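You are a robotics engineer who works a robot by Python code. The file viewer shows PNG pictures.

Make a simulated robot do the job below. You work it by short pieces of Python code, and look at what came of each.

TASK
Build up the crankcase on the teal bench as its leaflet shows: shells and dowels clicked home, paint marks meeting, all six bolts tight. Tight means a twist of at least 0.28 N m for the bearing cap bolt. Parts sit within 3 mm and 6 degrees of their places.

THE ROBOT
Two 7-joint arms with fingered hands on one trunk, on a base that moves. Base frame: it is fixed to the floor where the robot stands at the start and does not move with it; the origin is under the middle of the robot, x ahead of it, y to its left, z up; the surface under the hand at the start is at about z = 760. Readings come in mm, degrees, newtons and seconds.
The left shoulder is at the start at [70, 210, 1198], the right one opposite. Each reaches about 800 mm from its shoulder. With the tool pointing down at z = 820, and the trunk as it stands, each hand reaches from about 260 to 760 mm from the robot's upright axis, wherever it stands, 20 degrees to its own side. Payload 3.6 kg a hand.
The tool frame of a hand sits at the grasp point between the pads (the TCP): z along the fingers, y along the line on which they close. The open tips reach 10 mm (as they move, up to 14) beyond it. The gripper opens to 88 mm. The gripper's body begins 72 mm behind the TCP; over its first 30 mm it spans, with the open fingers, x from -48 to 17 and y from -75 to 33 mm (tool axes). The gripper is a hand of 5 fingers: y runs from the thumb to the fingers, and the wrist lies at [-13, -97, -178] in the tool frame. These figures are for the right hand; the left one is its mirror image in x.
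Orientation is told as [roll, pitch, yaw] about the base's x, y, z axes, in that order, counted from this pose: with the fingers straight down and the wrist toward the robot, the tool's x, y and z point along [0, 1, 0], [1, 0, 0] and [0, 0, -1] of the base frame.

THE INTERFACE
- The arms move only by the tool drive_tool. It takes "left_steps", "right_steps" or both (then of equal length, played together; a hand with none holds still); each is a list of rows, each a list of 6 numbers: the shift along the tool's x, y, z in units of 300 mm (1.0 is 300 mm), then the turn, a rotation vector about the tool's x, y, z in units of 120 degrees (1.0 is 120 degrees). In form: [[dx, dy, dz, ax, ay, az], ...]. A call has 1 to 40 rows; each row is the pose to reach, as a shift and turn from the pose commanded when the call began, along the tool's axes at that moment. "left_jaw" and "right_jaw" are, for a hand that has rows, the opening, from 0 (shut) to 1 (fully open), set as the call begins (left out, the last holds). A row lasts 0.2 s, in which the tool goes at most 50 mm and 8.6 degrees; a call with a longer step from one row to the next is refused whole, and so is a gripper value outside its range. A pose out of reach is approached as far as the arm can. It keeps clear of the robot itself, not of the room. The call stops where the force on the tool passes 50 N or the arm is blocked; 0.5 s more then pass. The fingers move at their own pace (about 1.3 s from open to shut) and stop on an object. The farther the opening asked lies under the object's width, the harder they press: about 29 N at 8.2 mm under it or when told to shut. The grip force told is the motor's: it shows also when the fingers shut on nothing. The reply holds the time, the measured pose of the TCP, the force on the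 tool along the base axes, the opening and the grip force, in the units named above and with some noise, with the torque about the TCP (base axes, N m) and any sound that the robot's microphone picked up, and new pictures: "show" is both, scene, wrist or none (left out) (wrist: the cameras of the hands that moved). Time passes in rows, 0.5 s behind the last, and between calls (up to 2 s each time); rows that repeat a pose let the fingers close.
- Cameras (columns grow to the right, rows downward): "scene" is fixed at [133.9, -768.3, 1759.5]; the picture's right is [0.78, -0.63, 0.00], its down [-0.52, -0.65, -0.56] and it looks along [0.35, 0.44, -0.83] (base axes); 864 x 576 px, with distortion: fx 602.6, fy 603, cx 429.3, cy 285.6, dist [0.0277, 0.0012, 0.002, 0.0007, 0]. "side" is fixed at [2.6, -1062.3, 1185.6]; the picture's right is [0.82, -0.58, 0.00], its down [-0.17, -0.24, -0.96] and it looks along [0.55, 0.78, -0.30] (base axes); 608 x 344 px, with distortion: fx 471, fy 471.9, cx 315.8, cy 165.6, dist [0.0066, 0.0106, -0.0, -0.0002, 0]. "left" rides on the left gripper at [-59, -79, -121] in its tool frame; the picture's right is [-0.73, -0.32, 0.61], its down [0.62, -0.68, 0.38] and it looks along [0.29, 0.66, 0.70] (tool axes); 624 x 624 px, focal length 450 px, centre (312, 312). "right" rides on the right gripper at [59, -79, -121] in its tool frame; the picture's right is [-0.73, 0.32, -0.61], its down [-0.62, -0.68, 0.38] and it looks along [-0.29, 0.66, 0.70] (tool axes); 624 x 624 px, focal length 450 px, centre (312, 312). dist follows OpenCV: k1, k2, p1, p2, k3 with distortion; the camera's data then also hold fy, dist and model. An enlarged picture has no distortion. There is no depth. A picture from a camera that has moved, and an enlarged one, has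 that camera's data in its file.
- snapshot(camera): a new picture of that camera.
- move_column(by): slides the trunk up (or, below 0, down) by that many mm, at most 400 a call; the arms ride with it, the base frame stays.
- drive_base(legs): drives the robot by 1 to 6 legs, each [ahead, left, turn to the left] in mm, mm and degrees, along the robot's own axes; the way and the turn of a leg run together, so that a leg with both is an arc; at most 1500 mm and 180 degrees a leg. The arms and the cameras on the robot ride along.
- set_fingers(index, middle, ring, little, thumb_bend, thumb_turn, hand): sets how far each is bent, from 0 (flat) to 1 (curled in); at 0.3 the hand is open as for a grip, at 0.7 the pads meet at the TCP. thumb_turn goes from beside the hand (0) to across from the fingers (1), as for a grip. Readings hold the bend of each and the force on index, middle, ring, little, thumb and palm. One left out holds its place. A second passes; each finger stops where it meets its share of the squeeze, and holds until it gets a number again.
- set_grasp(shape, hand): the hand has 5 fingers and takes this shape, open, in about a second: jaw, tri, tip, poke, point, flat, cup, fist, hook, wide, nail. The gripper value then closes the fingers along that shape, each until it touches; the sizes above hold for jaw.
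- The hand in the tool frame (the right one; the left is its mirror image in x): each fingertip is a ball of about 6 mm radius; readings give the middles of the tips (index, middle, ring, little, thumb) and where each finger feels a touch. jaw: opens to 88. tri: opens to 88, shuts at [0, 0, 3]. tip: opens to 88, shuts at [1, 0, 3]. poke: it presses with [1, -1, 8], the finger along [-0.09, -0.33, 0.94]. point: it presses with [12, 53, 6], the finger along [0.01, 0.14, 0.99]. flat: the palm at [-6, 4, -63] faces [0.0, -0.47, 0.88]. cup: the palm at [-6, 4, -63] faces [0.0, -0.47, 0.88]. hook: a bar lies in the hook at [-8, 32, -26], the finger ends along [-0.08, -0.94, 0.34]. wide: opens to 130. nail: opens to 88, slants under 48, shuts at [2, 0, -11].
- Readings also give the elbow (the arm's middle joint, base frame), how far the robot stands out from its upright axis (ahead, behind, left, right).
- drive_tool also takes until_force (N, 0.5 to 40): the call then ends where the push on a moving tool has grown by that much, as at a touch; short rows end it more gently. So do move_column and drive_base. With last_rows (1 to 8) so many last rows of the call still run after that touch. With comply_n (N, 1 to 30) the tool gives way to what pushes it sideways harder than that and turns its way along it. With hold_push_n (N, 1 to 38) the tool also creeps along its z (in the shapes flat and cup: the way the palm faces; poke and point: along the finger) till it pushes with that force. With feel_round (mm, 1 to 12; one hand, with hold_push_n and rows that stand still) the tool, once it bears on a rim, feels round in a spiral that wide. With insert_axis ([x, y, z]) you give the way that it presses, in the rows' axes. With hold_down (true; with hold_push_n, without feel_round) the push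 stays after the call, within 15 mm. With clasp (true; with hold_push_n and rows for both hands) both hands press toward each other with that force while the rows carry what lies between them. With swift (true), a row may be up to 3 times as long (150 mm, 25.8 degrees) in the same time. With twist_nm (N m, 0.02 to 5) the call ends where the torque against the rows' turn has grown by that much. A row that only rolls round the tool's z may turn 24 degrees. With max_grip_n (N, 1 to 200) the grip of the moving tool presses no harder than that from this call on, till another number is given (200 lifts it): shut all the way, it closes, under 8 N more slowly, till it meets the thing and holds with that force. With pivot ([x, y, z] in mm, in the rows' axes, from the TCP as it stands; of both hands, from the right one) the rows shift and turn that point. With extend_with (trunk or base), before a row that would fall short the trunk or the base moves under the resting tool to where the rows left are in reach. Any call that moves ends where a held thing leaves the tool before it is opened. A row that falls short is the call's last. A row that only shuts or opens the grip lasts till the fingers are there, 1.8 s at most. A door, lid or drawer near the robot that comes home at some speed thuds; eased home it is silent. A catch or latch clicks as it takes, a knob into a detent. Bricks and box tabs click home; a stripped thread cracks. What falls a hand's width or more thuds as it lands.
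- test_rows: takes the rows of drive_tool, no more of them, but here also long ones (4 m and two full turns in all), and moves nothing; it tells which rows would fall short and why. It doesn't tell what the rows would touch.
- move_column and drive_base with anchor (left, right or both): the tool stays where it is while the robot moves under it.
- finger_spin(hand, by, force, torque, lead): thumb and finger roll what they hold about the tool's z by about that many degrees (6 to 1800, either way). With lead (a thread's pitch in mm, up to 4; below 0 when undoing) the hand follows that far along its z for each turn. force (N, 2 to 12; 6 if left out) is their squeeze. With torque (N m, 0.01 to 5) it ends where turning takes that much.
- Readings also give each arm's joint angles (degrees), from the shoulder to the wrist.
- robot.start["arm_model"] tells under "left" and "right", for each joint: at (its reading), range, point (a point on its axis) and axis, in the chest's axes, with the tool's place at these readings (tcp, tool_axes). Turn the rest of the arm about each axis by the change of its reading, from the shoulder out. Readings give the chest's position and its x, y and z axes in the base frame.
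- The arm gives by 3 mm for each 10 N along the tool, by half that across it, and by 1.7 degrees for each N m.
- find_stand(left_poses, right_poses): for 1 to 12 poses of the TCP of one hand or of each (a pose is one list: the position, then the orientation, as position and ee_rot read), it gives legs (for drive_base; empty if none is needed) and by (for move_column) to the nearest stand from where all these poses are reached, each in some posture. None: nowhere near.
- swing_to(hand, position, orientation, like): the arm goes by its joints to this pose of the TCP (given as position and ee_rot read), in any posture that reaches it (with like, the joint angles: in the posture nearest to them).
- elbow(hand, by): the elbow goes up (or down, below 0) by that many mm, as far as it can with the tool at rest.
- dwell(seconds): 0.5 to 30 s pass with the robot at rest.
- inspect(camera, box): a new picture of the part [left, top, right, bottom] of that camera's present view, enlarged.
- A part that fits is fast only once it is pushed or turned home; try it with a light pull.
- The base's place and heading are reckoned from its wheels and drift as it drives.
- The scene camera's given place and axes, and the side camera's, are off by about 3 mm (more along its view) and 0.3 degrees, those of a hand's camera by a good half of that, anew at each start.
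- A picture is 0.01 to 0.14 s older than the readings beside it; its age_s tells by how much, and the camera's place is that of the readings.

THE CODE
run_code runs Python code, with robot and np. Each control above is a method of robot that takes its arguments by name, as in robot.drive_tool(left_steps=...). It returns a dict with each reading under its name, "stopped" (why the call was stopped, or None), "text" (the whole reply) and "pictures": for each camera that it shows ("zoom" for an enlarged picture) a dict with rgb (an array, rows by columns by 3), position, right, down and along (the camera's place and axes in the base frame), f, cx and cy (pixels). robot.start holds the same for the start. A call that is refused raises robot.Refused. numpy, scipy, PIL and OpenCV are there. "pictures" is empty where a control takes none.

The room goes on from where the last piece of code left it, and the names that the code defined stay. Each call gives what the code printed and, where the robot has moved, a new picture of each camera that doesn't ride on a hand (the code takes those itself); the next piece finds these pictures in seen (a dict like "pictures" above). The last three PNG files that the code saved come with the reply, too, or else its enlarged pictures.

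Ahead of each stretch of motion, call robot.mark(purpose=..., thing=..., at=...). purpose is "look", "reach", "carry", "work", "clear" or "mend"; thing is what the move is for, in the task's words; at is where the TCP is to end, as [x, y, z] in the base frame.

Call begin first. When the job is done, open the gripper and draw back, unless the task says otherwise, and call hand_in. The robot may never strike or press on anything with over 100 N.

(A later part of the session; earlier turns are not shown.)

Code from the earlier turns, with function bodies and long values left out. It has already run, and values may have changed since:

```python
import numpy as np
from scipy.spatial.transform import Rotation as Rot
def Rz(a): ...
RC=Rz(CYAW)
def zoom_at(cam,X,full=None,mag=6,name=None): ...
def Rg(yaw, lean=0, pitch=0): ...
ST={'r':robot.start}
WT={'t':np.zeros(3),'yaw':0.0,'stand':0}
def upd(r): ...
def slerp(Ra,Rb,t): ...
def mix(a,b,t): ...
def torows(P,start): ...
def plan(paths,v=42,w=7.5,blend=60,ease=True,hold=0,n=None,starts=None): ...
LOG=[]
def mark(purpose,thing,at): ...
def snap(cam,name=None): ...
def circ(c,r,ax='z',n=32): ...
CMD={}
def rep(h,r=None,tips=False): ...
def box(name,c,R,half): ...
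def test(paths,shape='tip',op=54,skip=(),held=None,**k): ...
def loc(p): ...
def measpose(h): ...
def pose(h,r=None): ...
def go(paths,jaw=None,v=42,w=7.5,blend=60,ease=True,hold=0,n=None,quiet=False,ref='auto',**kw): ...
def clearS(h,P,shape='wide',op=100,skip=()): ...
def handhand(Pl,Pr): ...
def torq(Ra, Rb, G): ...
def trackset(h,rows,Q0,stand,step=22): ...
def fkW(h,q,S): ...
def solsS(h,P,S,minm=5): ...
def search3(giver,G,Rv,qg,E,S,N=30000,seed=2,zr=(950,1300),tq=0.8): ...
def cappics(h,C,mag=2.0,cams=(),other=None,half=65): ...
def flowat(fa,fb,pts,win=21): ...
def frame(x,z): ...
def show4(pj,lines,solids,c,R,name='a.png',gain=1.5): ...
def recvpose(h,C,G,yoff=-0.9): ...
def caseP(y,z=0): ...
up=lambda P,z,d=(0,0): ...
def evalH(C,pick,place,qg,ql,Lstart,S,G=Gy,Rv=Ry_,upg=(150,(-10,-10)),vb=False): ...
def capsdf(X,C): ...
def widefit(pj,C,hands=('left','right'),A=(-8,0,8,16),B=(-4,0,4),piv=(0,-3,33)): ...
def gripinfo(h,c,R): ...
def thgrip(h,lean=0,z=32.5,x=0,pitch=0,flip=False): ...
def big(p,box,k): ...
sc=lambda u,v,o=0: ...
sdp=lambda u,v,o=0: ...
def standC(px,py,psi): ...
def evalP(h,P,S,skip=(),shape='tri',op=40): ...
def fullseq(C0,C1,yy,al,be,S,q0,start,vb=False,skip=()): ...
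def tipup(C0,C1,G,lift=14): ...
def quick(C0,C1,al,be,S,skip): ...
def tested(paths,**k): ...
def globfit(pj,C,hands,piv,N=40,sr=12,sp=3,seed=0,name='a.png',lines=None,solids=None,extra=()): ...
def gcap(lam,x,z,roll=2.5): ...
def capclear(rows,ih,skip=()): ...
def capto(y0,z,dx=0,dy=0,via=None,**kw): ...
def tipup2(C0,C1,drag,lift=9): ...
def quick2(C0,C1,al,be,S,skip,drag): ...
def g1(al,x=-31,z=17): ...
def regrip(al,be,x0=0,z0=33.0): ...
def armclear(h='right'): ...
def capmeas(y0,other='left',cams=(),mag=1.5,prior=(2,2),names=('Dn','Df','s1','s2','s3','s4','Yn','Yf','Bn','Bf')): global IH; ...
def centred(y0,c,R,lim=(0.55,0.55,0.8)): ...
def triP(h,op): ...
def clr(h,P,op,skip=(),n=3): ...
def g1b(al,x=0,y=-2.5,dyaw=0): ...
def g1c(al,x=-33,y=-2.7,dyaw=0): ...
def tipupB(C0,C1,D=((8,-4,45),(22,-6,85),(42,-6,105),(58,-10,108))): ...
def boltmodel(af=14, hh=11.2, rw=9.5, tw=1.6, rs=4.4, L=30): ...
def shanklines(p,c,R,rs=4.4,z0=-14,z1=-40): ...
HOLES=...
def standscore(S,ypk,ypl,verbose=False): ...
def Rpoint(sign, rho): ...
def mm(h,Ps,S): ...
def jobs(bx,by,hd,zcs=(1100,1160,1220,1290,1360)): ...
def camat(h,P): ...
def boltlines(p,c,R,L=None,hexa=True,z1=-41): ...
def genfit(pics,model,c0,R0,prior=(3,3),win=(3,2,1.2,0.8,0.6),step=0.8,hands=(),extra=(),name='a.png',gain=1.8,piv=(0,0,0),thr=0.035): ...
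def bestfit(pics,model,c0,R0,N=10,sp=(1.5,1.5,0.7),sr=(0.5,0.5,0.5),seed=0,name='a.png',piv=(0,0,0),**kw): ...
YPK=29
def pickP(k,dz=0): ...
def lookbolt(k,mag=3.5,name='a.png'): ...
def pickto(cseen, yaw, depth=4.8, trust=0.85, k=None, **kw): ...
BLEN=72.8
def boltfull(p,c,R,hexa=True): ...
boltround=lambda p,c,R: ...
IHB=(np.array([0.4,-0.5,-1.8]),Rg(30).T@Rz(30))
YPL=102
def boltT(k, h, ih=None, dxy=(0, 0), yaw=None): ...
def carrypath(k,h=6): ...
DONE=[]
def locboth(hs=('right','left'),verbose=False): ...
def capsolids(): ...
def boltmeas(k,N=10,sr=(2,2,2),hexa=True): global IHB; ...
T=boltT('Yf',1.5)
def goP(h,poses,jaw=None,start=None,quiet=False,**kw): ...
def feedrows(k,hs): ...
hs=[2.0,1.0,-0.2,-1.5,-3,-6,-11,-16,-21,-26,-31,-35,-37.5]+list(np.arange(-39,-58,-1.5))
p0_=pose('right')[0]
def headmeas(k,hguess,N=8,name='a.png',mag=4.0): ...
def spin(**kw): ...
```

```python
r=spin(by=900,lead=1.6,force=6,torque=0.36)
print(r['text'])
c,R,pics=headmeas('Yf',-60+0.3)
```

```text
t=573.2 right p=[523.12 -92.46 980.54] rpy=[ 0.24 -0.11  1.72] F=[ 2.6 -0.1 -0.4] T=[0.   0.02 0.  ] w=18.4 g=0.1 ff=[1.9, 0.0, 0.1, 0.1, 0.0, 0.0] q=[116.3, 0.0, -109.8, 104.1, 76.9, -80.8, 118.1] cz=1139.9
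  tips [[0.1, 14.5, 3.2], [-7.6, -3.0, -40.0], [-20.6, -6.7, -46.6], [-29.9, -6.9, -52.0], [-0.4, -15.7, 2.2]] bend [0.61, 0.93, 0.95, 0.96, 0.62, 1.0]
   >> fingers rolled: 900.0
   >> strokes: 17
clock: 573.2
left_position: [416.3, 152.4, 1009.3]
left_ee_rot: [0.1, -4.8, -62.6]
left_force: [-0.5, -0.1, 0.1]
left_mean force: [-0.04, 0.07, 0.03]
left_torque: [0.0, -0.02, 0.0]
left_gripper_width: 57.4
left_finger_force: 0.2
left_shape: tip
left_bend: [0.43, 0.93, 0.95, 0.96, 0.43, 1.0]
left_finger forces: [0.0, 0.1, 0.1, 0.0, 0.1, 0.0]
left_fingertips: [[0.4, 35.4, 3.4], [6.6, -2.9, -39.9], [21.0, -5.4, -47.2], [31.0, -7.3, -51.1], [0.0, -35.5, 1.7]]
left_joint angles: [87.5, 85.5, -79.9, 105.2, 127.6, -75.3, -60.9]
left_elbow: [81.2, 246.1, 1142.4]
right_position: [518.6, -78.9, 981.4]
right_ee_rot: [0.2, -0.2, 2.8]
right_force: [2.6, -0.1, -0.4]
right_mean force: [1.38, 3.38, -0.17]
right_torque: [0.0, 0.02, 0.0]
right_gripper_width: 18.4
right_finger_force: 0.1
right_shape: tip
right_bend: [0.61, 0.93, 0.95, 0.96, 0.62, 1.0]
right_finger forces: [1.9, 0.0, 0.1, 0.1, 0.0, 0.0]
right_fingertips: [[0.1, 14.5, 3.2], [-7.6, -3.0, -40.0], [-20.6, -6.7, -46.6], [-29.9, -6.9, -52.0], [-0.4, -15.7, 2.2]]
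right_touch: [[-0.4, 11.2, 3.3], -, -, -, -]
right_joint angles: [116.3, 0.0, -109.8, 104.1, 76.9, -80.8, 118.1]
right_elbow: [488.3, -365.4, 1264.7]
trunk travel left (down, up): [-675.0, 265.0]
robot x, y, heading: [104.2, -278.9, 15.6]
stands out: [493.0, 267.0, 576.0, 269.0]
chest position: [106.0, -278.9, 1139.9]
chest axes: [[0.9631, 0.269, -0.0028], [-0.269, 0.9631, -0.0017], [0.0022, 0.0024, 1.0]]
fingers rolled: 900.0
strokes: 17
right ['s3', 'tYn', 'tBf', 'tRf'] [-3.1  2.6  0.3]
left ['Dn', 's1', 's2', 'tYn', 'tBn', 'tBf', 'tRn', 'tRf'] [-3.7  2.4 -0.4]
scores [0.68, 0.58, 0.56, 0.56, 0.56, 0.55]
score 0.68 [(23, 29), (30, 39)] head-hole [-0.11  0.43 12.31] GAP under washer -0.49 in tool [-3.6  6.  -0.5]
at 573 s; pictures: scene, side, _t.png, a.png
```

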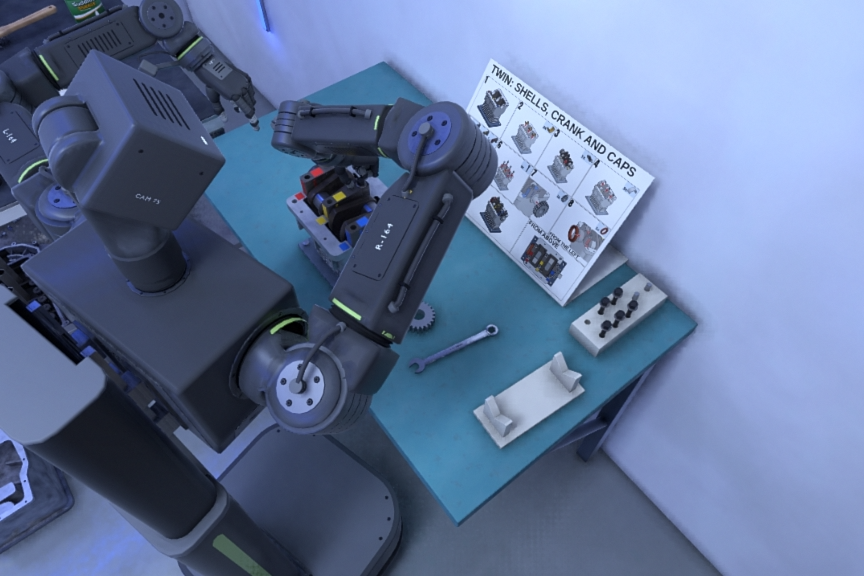

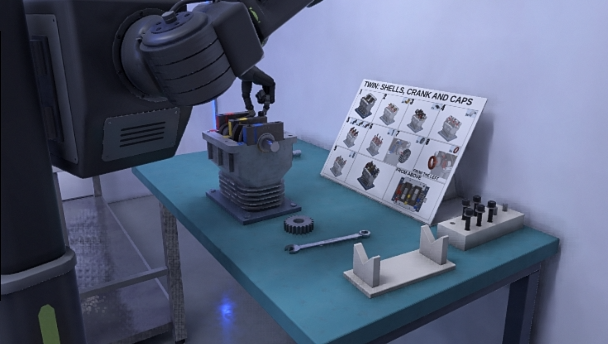

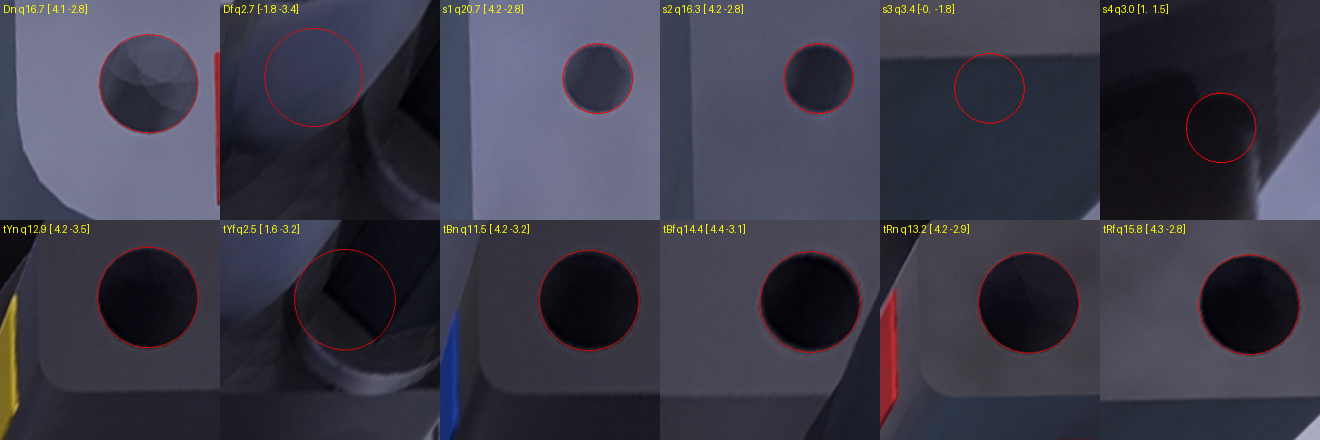

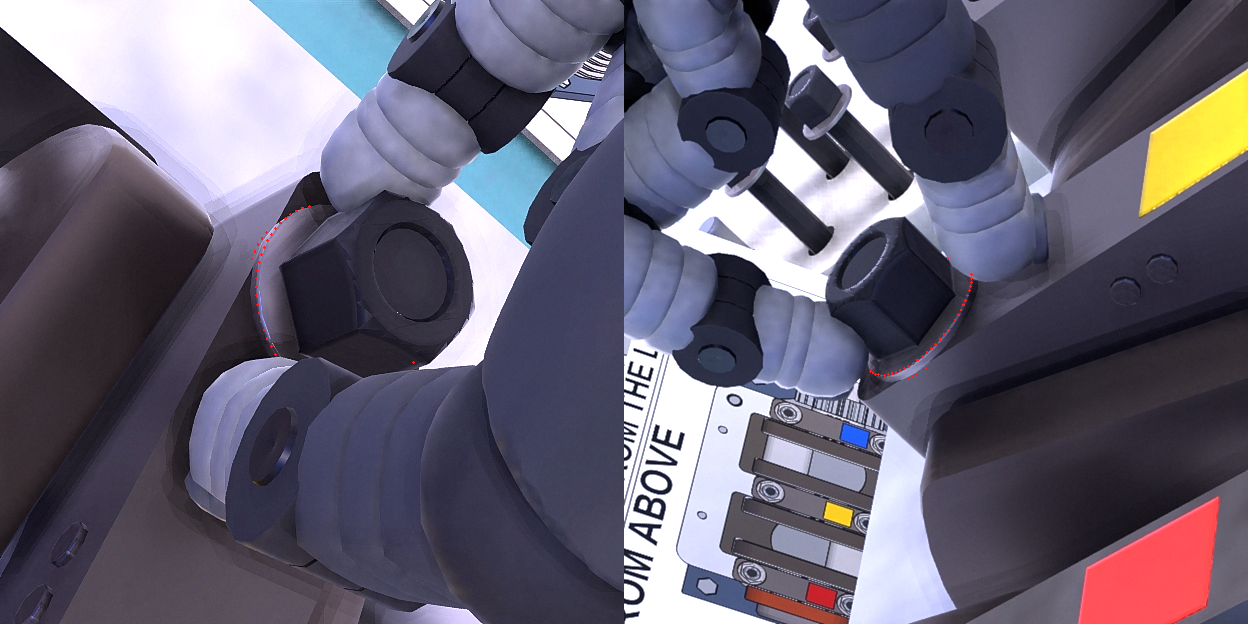

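```python
def hexmeas(k,top=12.4,hs=('right','left'),name='a.png',rel=True):
    if rel: locboth(hs)
    c0=HOLES[k]+[0,0,top]; X=c0-[0,0,6]; pics=[]
    for h in hs:
        f=snap(h); pics.append(loc(zoom_at(h,X,f,float(np.clip(np.linalg.norm(X-f['position'])/35,3,6)))))
    def model(p,c,R):
        ln,so=boltmodel(hh=10.9,tw=1.5,L=1); return ln+[circ([0,0,0],4.3)],so
    res=[]
    for a in range(0,60,6): res.append(genfit(pics,model,c0,Rz(a),prior=(0.7,0.7,1,0.05,0.05,4),win=(1.2,0.8,0.6),hands=('right',),name=None,step=0.6,thr=0.025))
    res.sort(key=lambda t:-t[2]); c,R,s,n=genfit(pics,model,res[0][0],res[0][1],prior=(0.7,0.7,1,0.05,0.05,4),win=(0.6,0.5),hands=('right',),name=name,step=0.6,gain=2.4,thr=0.025)
    a=np.degrees(np.arctan2(R[1,0],R[0,0]))%60; p,Rt=pose('right')
    print('HEX flats at',round(a,1),'scores',[(round(t[2],2),round(np.degrees(np.arctan2(t[1][1,0],t[1][0,0]))%60)) for t in res[:5]],'top-hole',((c-HOLES[k])@RC).round(2),'in tool',(Rt.T@(c-p)).round(1)); return a,c
a,cH=hexmeas('Yf')
```

```text
right ['s3', 'tYn', 'tBf', 'tRf'] [-3.1  2.6  0.3]
left ['Dn', 's1', 's2', 'tYn', 'tBn', 'tBf', 'tRn', 'tRf'] [-3.7  2.4 -0.4]
HEX flats at 14.0 scores [(0.68, 14), (0.68, 14), (0.66, 16), (0.66, 14), (0.58, 10)] top-hole [ 0.    0.39 12.21] in tool [-3.6  6.1 -0.4]
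at 573 s; pictures: _t.png, a.png
```

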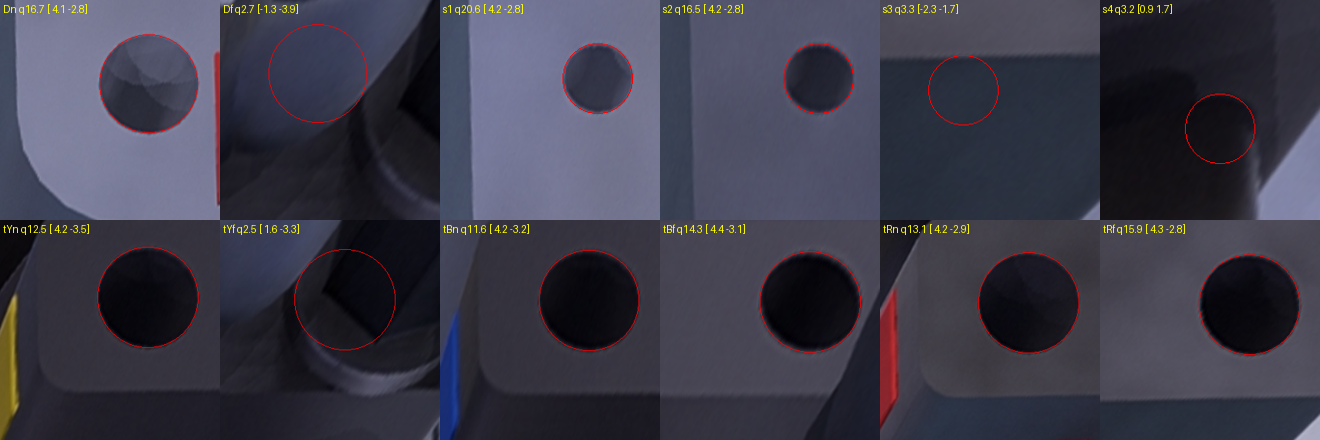

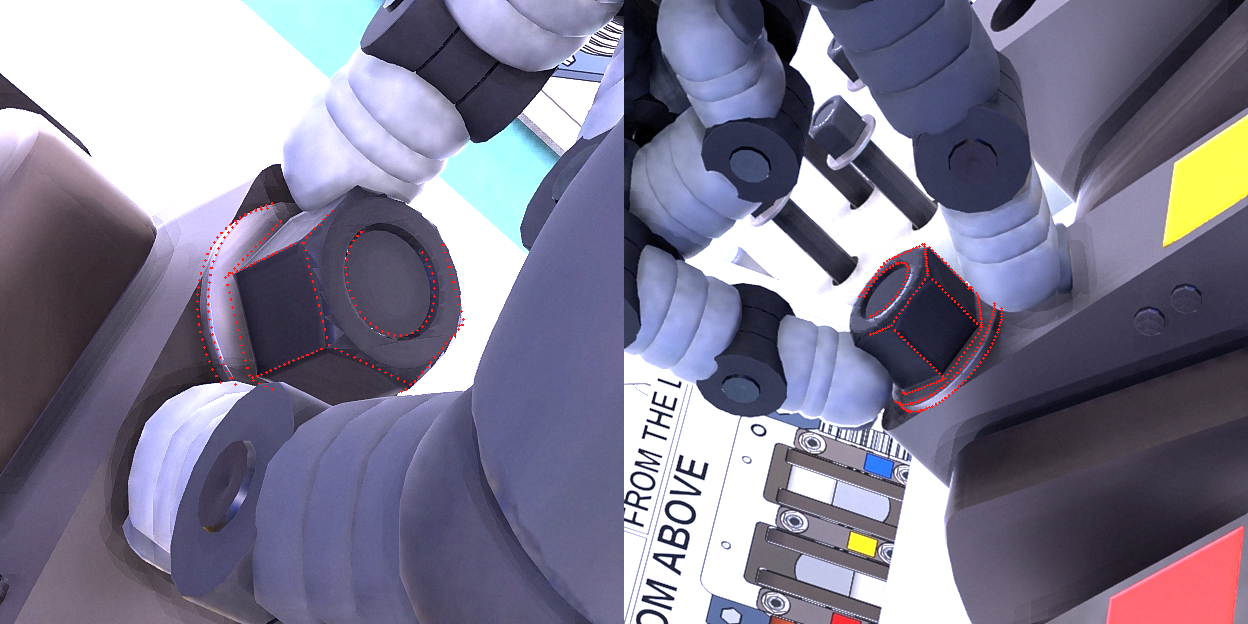

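```python
GC=np.array([2.2,1.7,3.0])   # middle of the pinch in the camera's tool frame
def headT(k,yaw,top=12.2,depth=4.2,dz=0):
    Rt=Rg(yaw); return HOLES[k]+[0,0,top-depth+dz]-Rt@GC,Rt
p,Rt=pose('right')
wp=[(p+[2,0,13],Rg(8)),headT('Yf',65,dz=13),headT('Yf',128,dz=12)]
P=test({'right':wp},shape='tip',op=28,v=20,w=8.3,blend=5)
print(min(handhand(pose('left'),q) for q in P['right']))
r_=robot.test_rows(**plan({'right':wp},v=20,w=8.3,blend=5)[1]); print(r_['text'])
```

```text
18 rows: ['every row is in reach']
right hand clearance {'crankin': (13.6, 0, (0, -20, 3)), 'capY': (7.3, 0, (0, -20, 3))} 
   arm (min,max over elbow, row) {} 
   margins [16, 19, 22, 25, 27, 30, 32, 33, 34, 36, 38, 39, 39, 37, 34, 32, 30, 28]
115.25994843600014
every row is in reach
right fingertips at the last pose, as now bent (base frame): [[517.0, -71.0, 989.0], [534.0, -80.0, 1032.0], [547.0, -74.0, 1039.0], [554.0, -69.0, 1044.0], [536.0, -94.0, 990.0]]
at 573 s; pictures: scene, side
```

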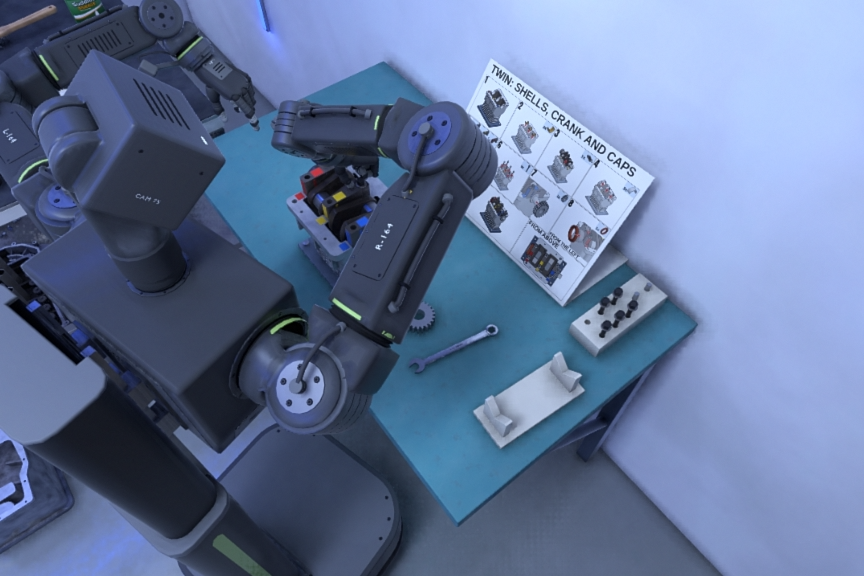

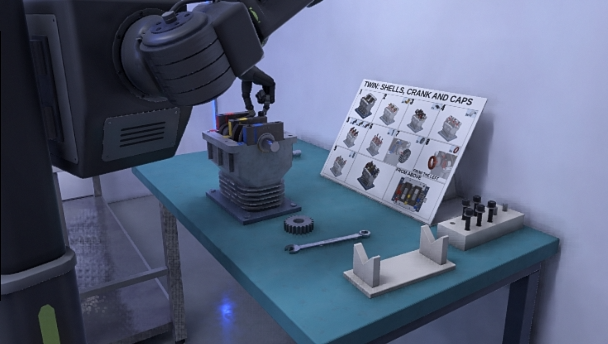

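```python
r=go({'right':wp},jaw={'right':26/88},v=20,w=8.3,blend=5,ref='meas',max_grip_n=200)
a,cH=hexmeas('Yf')
T=headT('Yf',a+120-5)
r=go({'right':[T]},v=6,w=3,ref='meas',until_force=4)
a,cH=hexmeas('Yf')
```

```text
t=577.2 right p=[531.29 -96.43 992.05] rpy=[ -0.    -0.27 128.11] F=[-0.1  0.1 -0.6] T=[ 0.   -0.01  0.  ] w=25.8 g=0.1 ff=[0.0, 0.1, 0.1, 0.1, 0.0, 0.1] q=[94.8, 16.0, -91.3, 83.5, 123.3, -65.5, -52.3] cz=1140.9
   err [ 2.3  -2.32  0.87] 0.29 meas-cmd [-1.08 -0.18  0.47] 0.2 rows 18
right ['Dn', 'Df', 's1', 's2', 's4', 'tYn', 'tBf', 'tRn'] [0.1 2.4 0.8]
left ['Dn', 's1', 's2', 'tYn', 'tBn', 'tBf', 'tRn', 'tRf'] [-3.7  2.3 -0.6]
HEX flats at 14.0 scores [(0.65, 14), (0.64, 14), (0.63, 14), (0.59, 15), (0.55, 55)] top-hole [ 0.26 -0.07 12.07] in tool [ 4.   3.1 12.1]
t=578.7 right p=[529.39 -95.99 979.12] rpy=[ -0.35   0.07 129.14] F=[-0.7 -0.2  0.5] T=[ 0.    0.01 -0.02] w=25.8 g=0.1 ff=[0.1, 0.0, 0.0, 0.0, 0.0, 0.0] q=[93.5, 15.9, -91.8, 84.1, 121.9, -64.6, -53.1] cz=1140.9
   err [ 0.4  -1.93 -0.06] 0.39 meas-cmd [0.12 0.3  0.63] 0.29 rows 5
right ['Dn', 'Df', 's1', 's2', 's4', 'tYn', 'tBf', 'tRn'] [-0.4  1.6 -0.3]
left ['Dn', 's1', 's2', 'tYn', 'tBn', 'tBf', 'tRn', 'tRf'] [-3.7  2.4 -0.5]
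HEX flats at 13.0 scores [(0.59, 13), (0.58, 16), (0.57, 13), (0.57, 15), (0.55, 2)] top-hole [ 0.19  0.07 12.33] in tool [ 2.3  1.7 -2.2]
at 579 s; pictures: scene, side, _t.png, a.png
```

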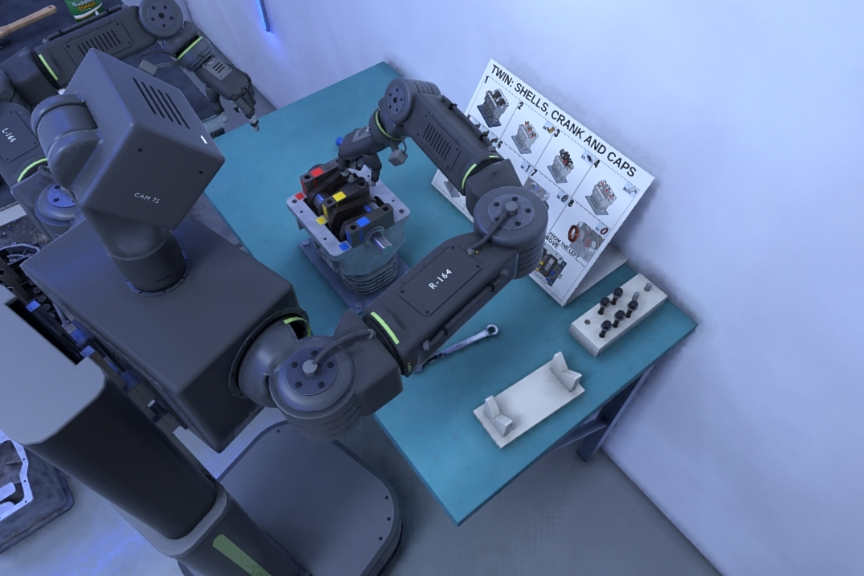

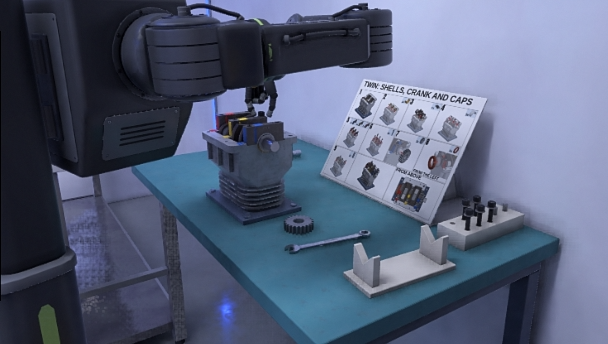

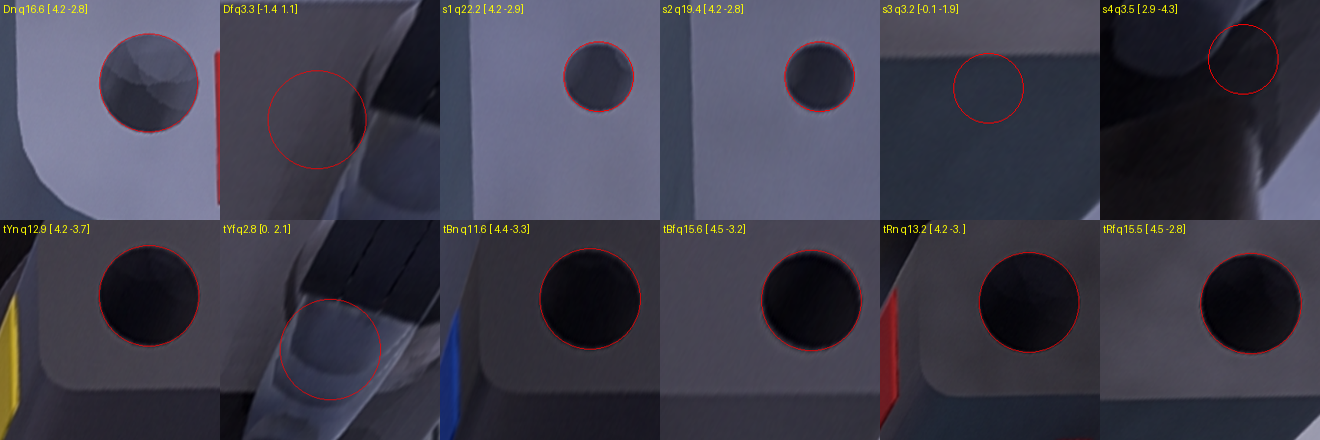

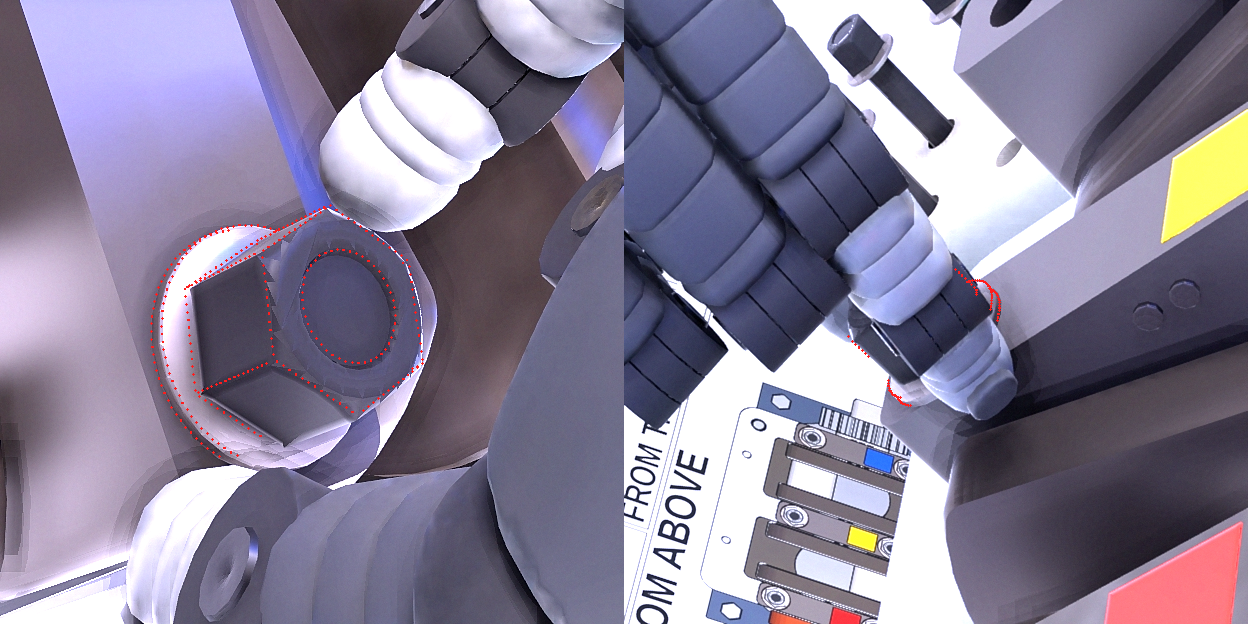

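```python
def tq():
    r=ST['r']; T_=Rz(WT['yaw'])@np.array(r['right_torque']); F=Rz(WT['yaw'])@np.array(r['right_force']); p,Rt=pose('right'); arm=Rt@np.array([GC[0],GC[1],0])*1e-3
    return round(float((T_-np.cross(arm,F))[2]),3)
def twist(deg,step=2.5,dz=0,**kw):
    p,Rt=pose('right'); n=int(np.ceil(abs(deg)/step)); piv=p+Rt@GC; out=[]
    for i in range(1,n+1):
        R1=Rz(-deg*i/n)@Rt; out.append((piv+[0,0,dz*i/n]-R1@GC,R1))
    r=goP('right',out,**kw); print('  tips',r['right_fingertips'][0],r['right_fingertips'][4],'TZ',tq()); return r
p,Rt=pose('right')
r=goP('right',[(p+[0,0,0.5],Rt)]*4,jaw=0.0,max_grip_n=200); print(r['right_fingertips'],tq())
r=twist(12,twist_nm=0.38)
a,cH=hexmeas('Yf',hs=('right',))
```

```text
t=580.5 right p=[529.99 -95.93 978.26] rpy=[ -0.53  -0.08 128.85] F=[2.6 1.4 1.1] T=[ 0.11  0.01 -0.13] w=7.5 g=29.0 ff=[26.8, 0.0, 0.0, 0.0, 24.5, 0.1] q=[93.5, 16.0, -91.8, 84.2, 121.8, -64.4, -53.1] cz=1141.0
[[0.0, 11.1, 2.8], [-7.5, -2.0, -47.1], [-21.1, -4.5, -52.1], [-29.5, -5.3, -58.3], [0.9, -12.6, 2.1]] -0.126
t=582.5 right p=[528.79 -95.98 978.35] rpy=[ -0.38   0.03 116.96] F=[-0.6  0.7 -0.8] T=[ 0.05  0.01 -0.01] w=7.5 g=29.3 ff=[27.0, 0.1, 0.1, 0.0, 24.2, 0.0] q=[97.0, 18.8, -96.0, 90.8, 118.2, -55.1, -38.7] cz=1140.9
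  tips [0.9, 10.1, 3.5] [-3.0, -12.5, 1.4] TZ -0.008
right ['Dn', 's1', 's2', 's4', 'tYn', 'tBf', 'tRn'] [-0.6  1.1  0.5]
HEX flats at 12.6 scores [(0.67, 12), (0.66, 13), (0.64, 12), (0.64, 12), (0.5, 45)] top-hole [ 0.37  1.74 10.8 ] in tool [ 0.9  2.9 -0.8]
at 583 s; pictures: scene, side, _t.png, a.png
```

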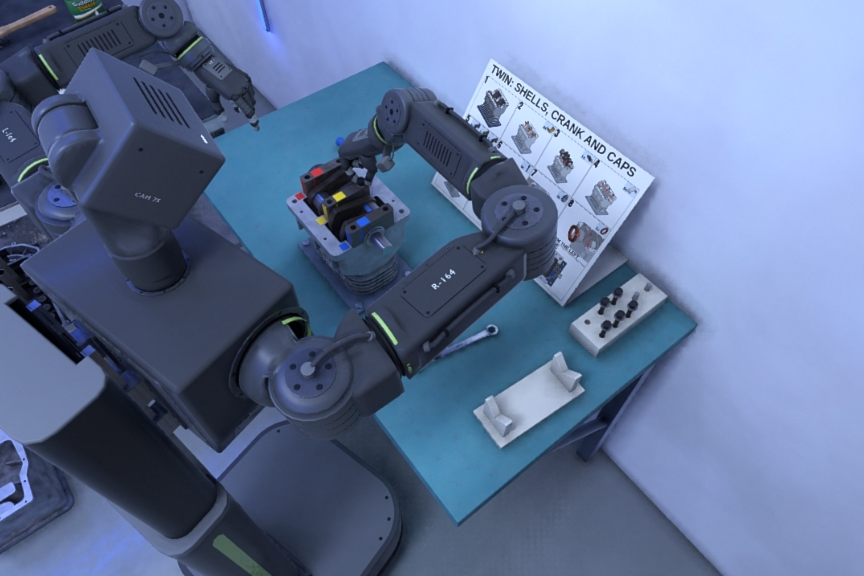

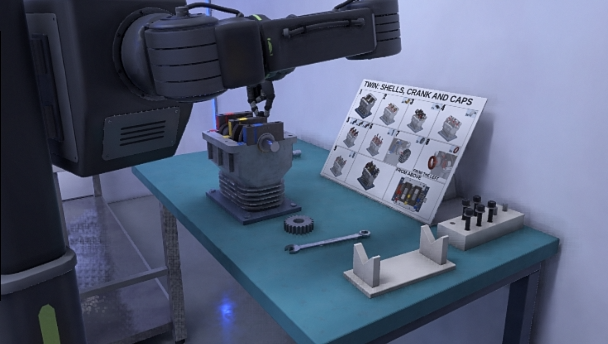

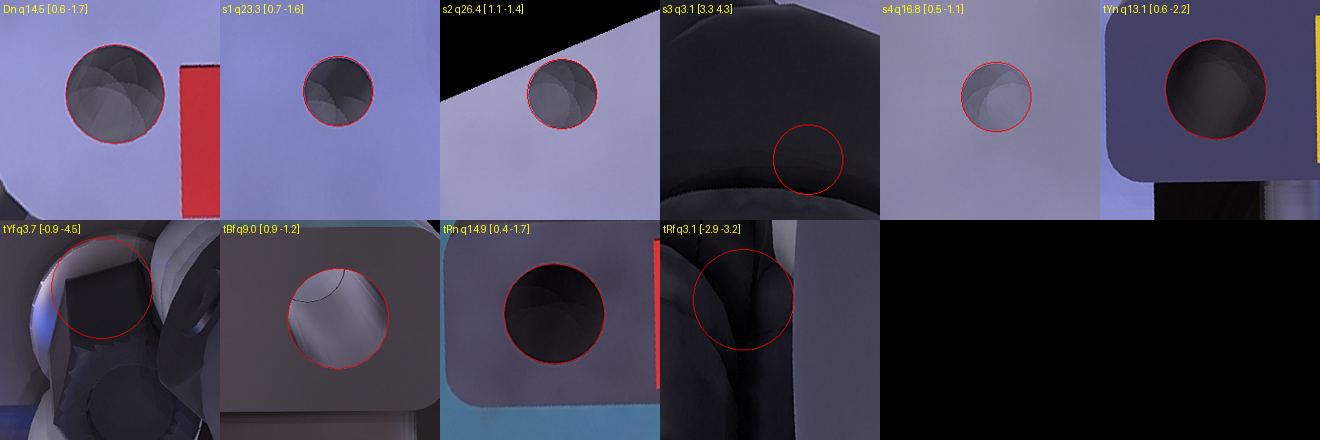

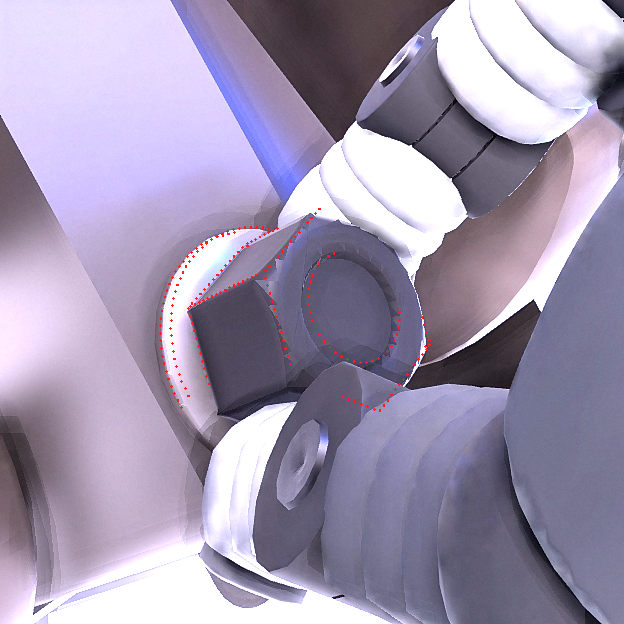

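```python
r=twist(18,step=3,twist_nm=0.4)
a,cH=hexmeas('Yf',hs=('right',),name='b.png')
if tq()<0.33:
    r=twist(15,step=3,twist_nm=max(0.05,0.4-tq()))
    a,cH=hexmeas('Yf',hs=('right',))
```

```text
t=584.2 right p=[528.4  -96.42 978.48] rpy=[-0.28 -0.2  99.07] F=[-6.7  1.6 -1.4] T=[0.09 0.07 0.06] w=8.0 g=29.1 ff=[29.0, 0.0, 0.0, 0.1, 24.4, 0.0] q=[103.0, 21.0, -103.3, 99.2, 108.2, -43.0, -12.6] cz=1142.3
  tips [2.9, 8.9, 3.2] [-6.8, -9.1, -0.4] TZ 0.055
right ['Dn', 's1', 's4', 'tYn', 'tRn'] [-2.   1.1  0.1]
HEX flats at 12.8 scores [(0.58, 13), (0.57, 28), (0.56, 12), (0.53, 20), (0.5, 2)] top-hole [ 1.04  2.24 10.25] in tool [-1.   2.9 -0.3]
t=585.7 right p=[527.39 -96.41 978.75] rpy=[-0.06  0.05 84.23] F=[-4.1  4.6 -6.4] T=[0.07 0.13 0.15] w=8.0 g=29.2 ff=[34.0, 0.1, 0.0, 0.1, 27.2, 0.0] q=[111.5, 19.8, -111.3, 105.0, 97.2, -35.9, 15.1] cz=1138.7
  tips [2.6, 7.3, 1.7] [-8.7, -8.2, -0.3] TZ 0.152
right ['Dn', 's1', 's3', 's4', 'tYn', 'tRn', 'tRf'] [-1.5  1.4 -0.1]
HEX flats at 12.7 scores [(0.65, 13), (0.63, 13), (0.62, 13), (0.61, 13), (0.61, 13)] top-hole [ 0.9   1.12 11.59] in tool [-1.2  1.9 -1.5]
at 586 s; pictures: scene, side, b.png, _t.png, a.png
```

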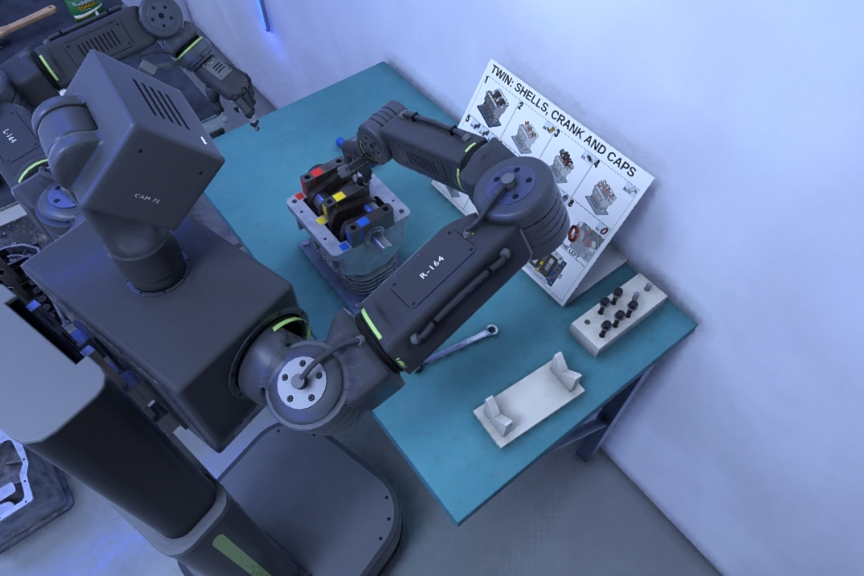

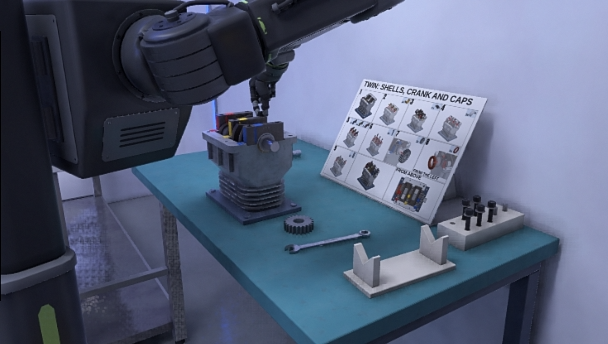

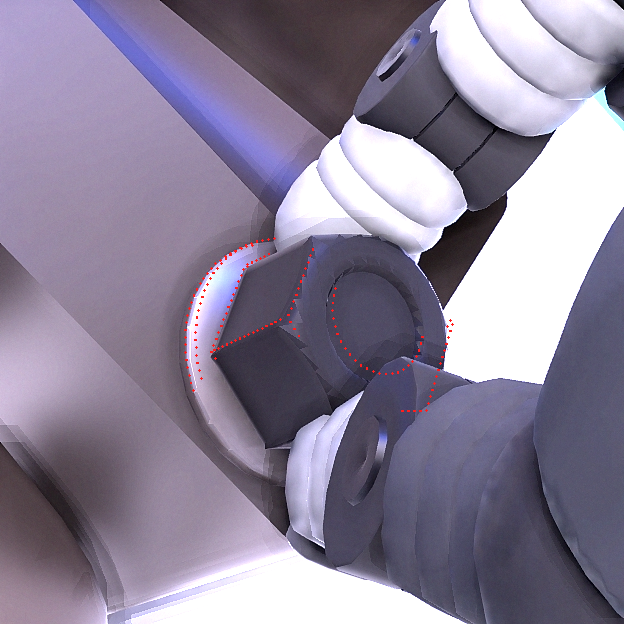

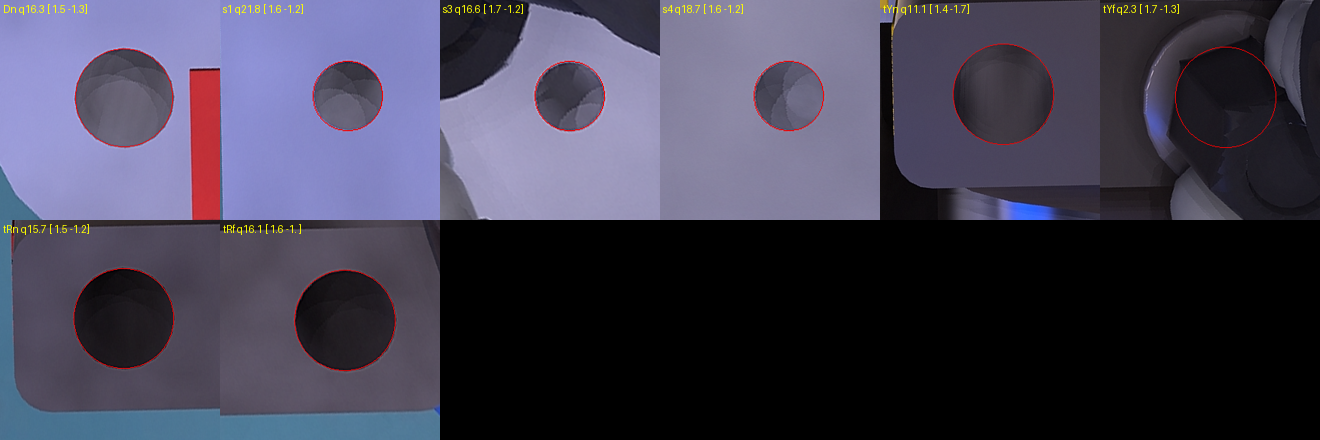

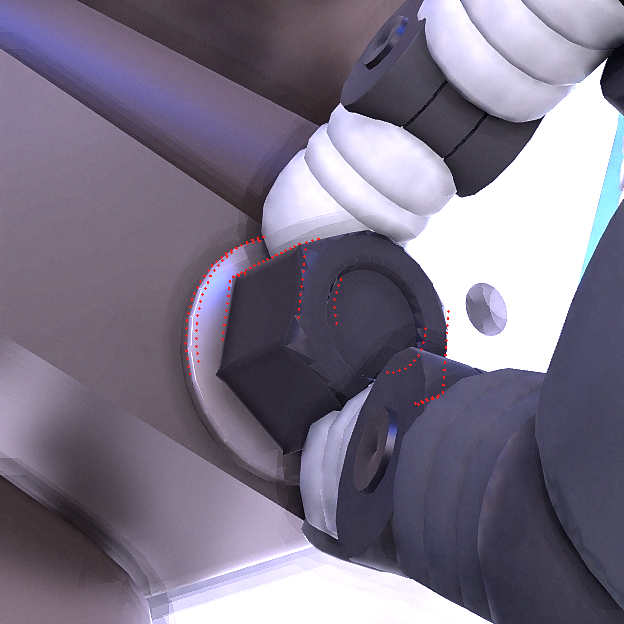

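```python
for i in range(3):
    r=twist(11,step=3.7,twist_nm=max(0.05,0.4-tq()))
    if tq()>0.33 or r['stopped'] or r['right_gripper_width']<3: break
a,cH=hexmeas('Yf')
```

```text
t=587.0 right p=[535.95 -98.52 982.21] rpy=[-0.59 -0.3  72.82] F=[20.   0.5 -1.1] T=[-0.01 -0.04 -0.07] w=3.7 g=23.2 ff=[28.8, 0.0, 0.0, 0.0, 0.1, 0.0] q=[116.9, 17.9, -115.8, 108.1, 86.1, -34.7, 37.9] cz=1139.6
  tips [1.0, 5.1, 2.8] [-4.6, 2.0, -2.2] TZ -0.024
t=588.3 right p=[539.17 -96.76 981.37] rpy=[-0.63 -0.53 62.47] F=[13.9  5.2 -3.6] T=[ 0.01 -0.05 -0.05] w=0.3 g=28.5 ff=[21.7, 0.0, 0.1, 0.1, 0.1, 0.0] q=[118.4, 16.3, -116.7, 109.7, 77.0, -38.5, 56.5] cz=1140.4
   >> stopped in row 3 (right hand): the held thing left the tool; the commanded pose is now the measured one
  tips [1.6, 1.4, 2.0] [-5.4, 7.8, -3.1] TZ -0.009
right ['s3', 's4', 'tYn', 'tRn', 'tRf'] [-2.2  1.2 -0.2]
left ['Dn', 's1', 's2', 'tYn', 'tBn', 'tBf', 'tRn', 'tRf'] [-2.5  2.2 -0.8]
HEX flats at 10.8 scores [(0.64, 11), (0.64, 11), (0.61, 12), (0.58, 12), (0.55, 58)] top-hole [ 0.17  0.1  12.05] in tool [10.5 -3.6  0.8]
at 588 s; pictures: scene, side, _t.png, a.png
```

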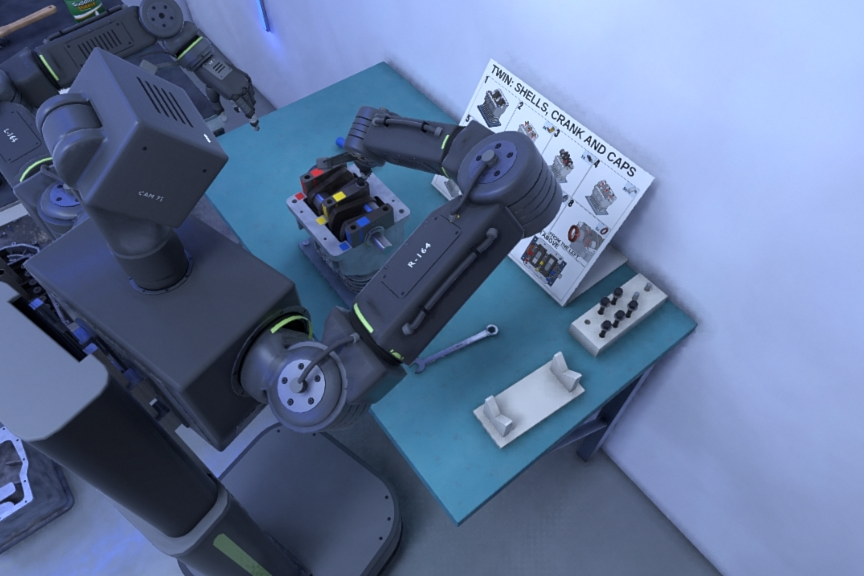

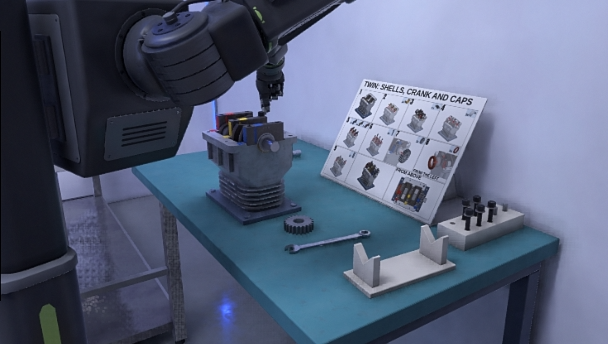

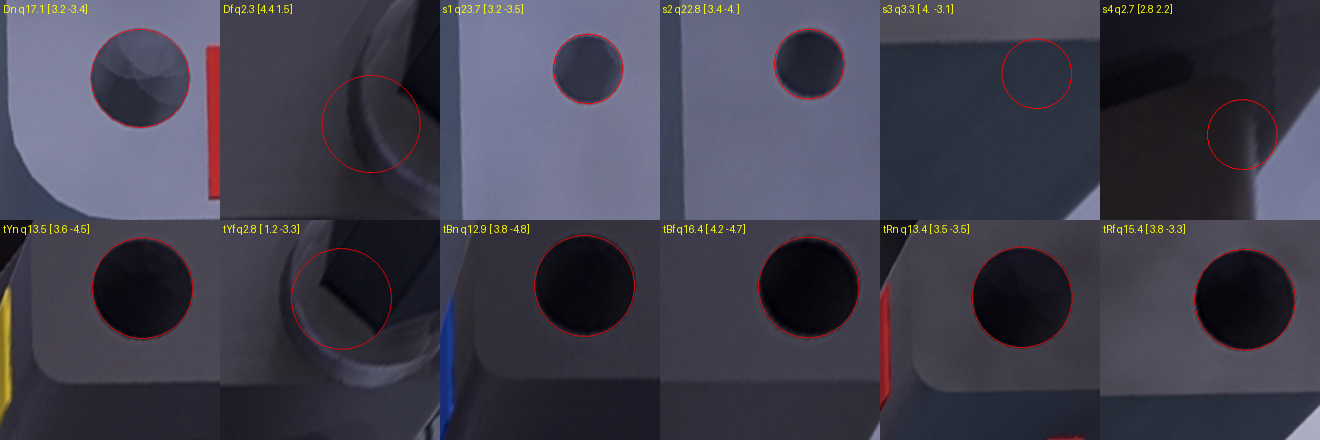

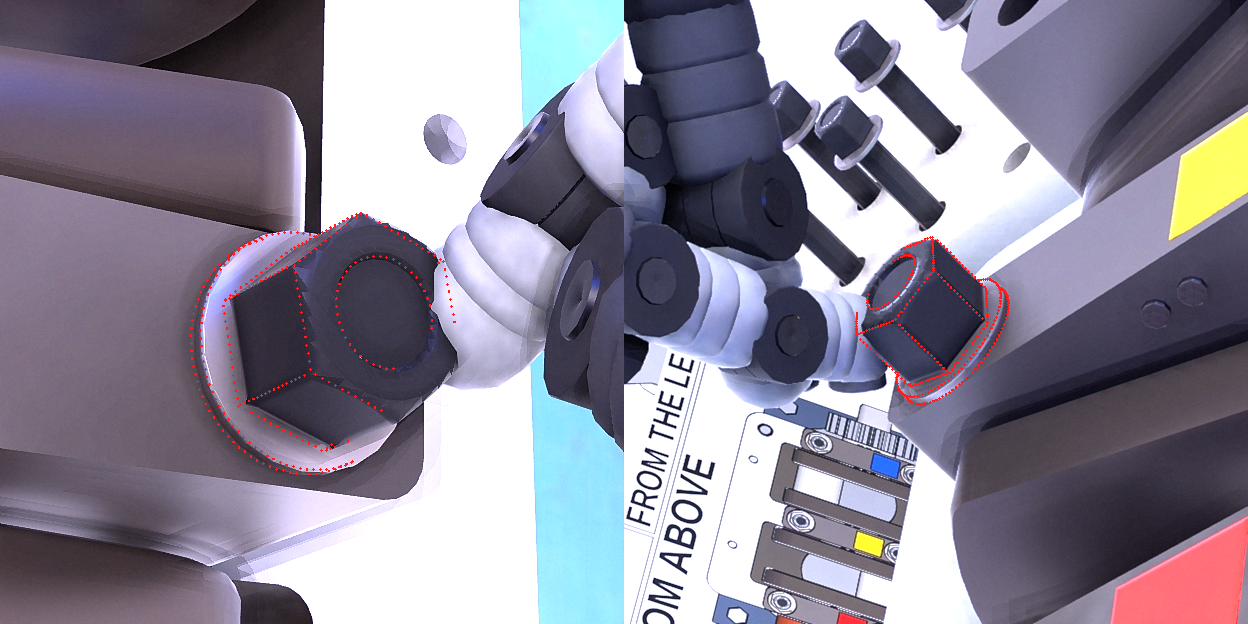

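```python
DONE.append('Yf'); box('hYf',HOLES['Yf']+[0,0,6.1],np.eye(3),[8,8,6.1])
p,Rt=pose('right')
def topick(k,lift=22):
    p,Rt=pose('right'); HOV=pickP(k,30)
    return [(p+[0,0,lift],Rt),(np.array([p[0]+40,min(p[1]-90,-215),1015.]),slerp(Rt,Rg(YPK),0.3)),(np.array([HOV[0][0]-45,HOV[0][1]+35,925.]),slerp(Rt,Rg(YPK),0.9)),up(HOV,14),HOV]
wp=topick('B1'); wp[0]=(p+[3,-1,22],Rt)
P=test({'right':wp},shape='tip',op=25,v=44,w=7.5,blend=40)
```

```text
15 rows: ['every row is in reach']
right hand clearance {'crankin': (23.4, 0, (0, -19, 3)), 'capY': (19.8, 0, (0, 19, 3)), 'hYf': (12.0, 0, (0, -19, 3)), 'bB1': (19.8, 14, (0, -19, 3)), 'bB2': (20.9, 14, (0, 19, 3))} 
   arm (min,max over elbow, row) {} 
   margins [34, 31, 27, 23, 22, 21, 21, 23, 25, 28, 32, 36, 38, 43, 44]
at 588 s; pictures: scene, side
```

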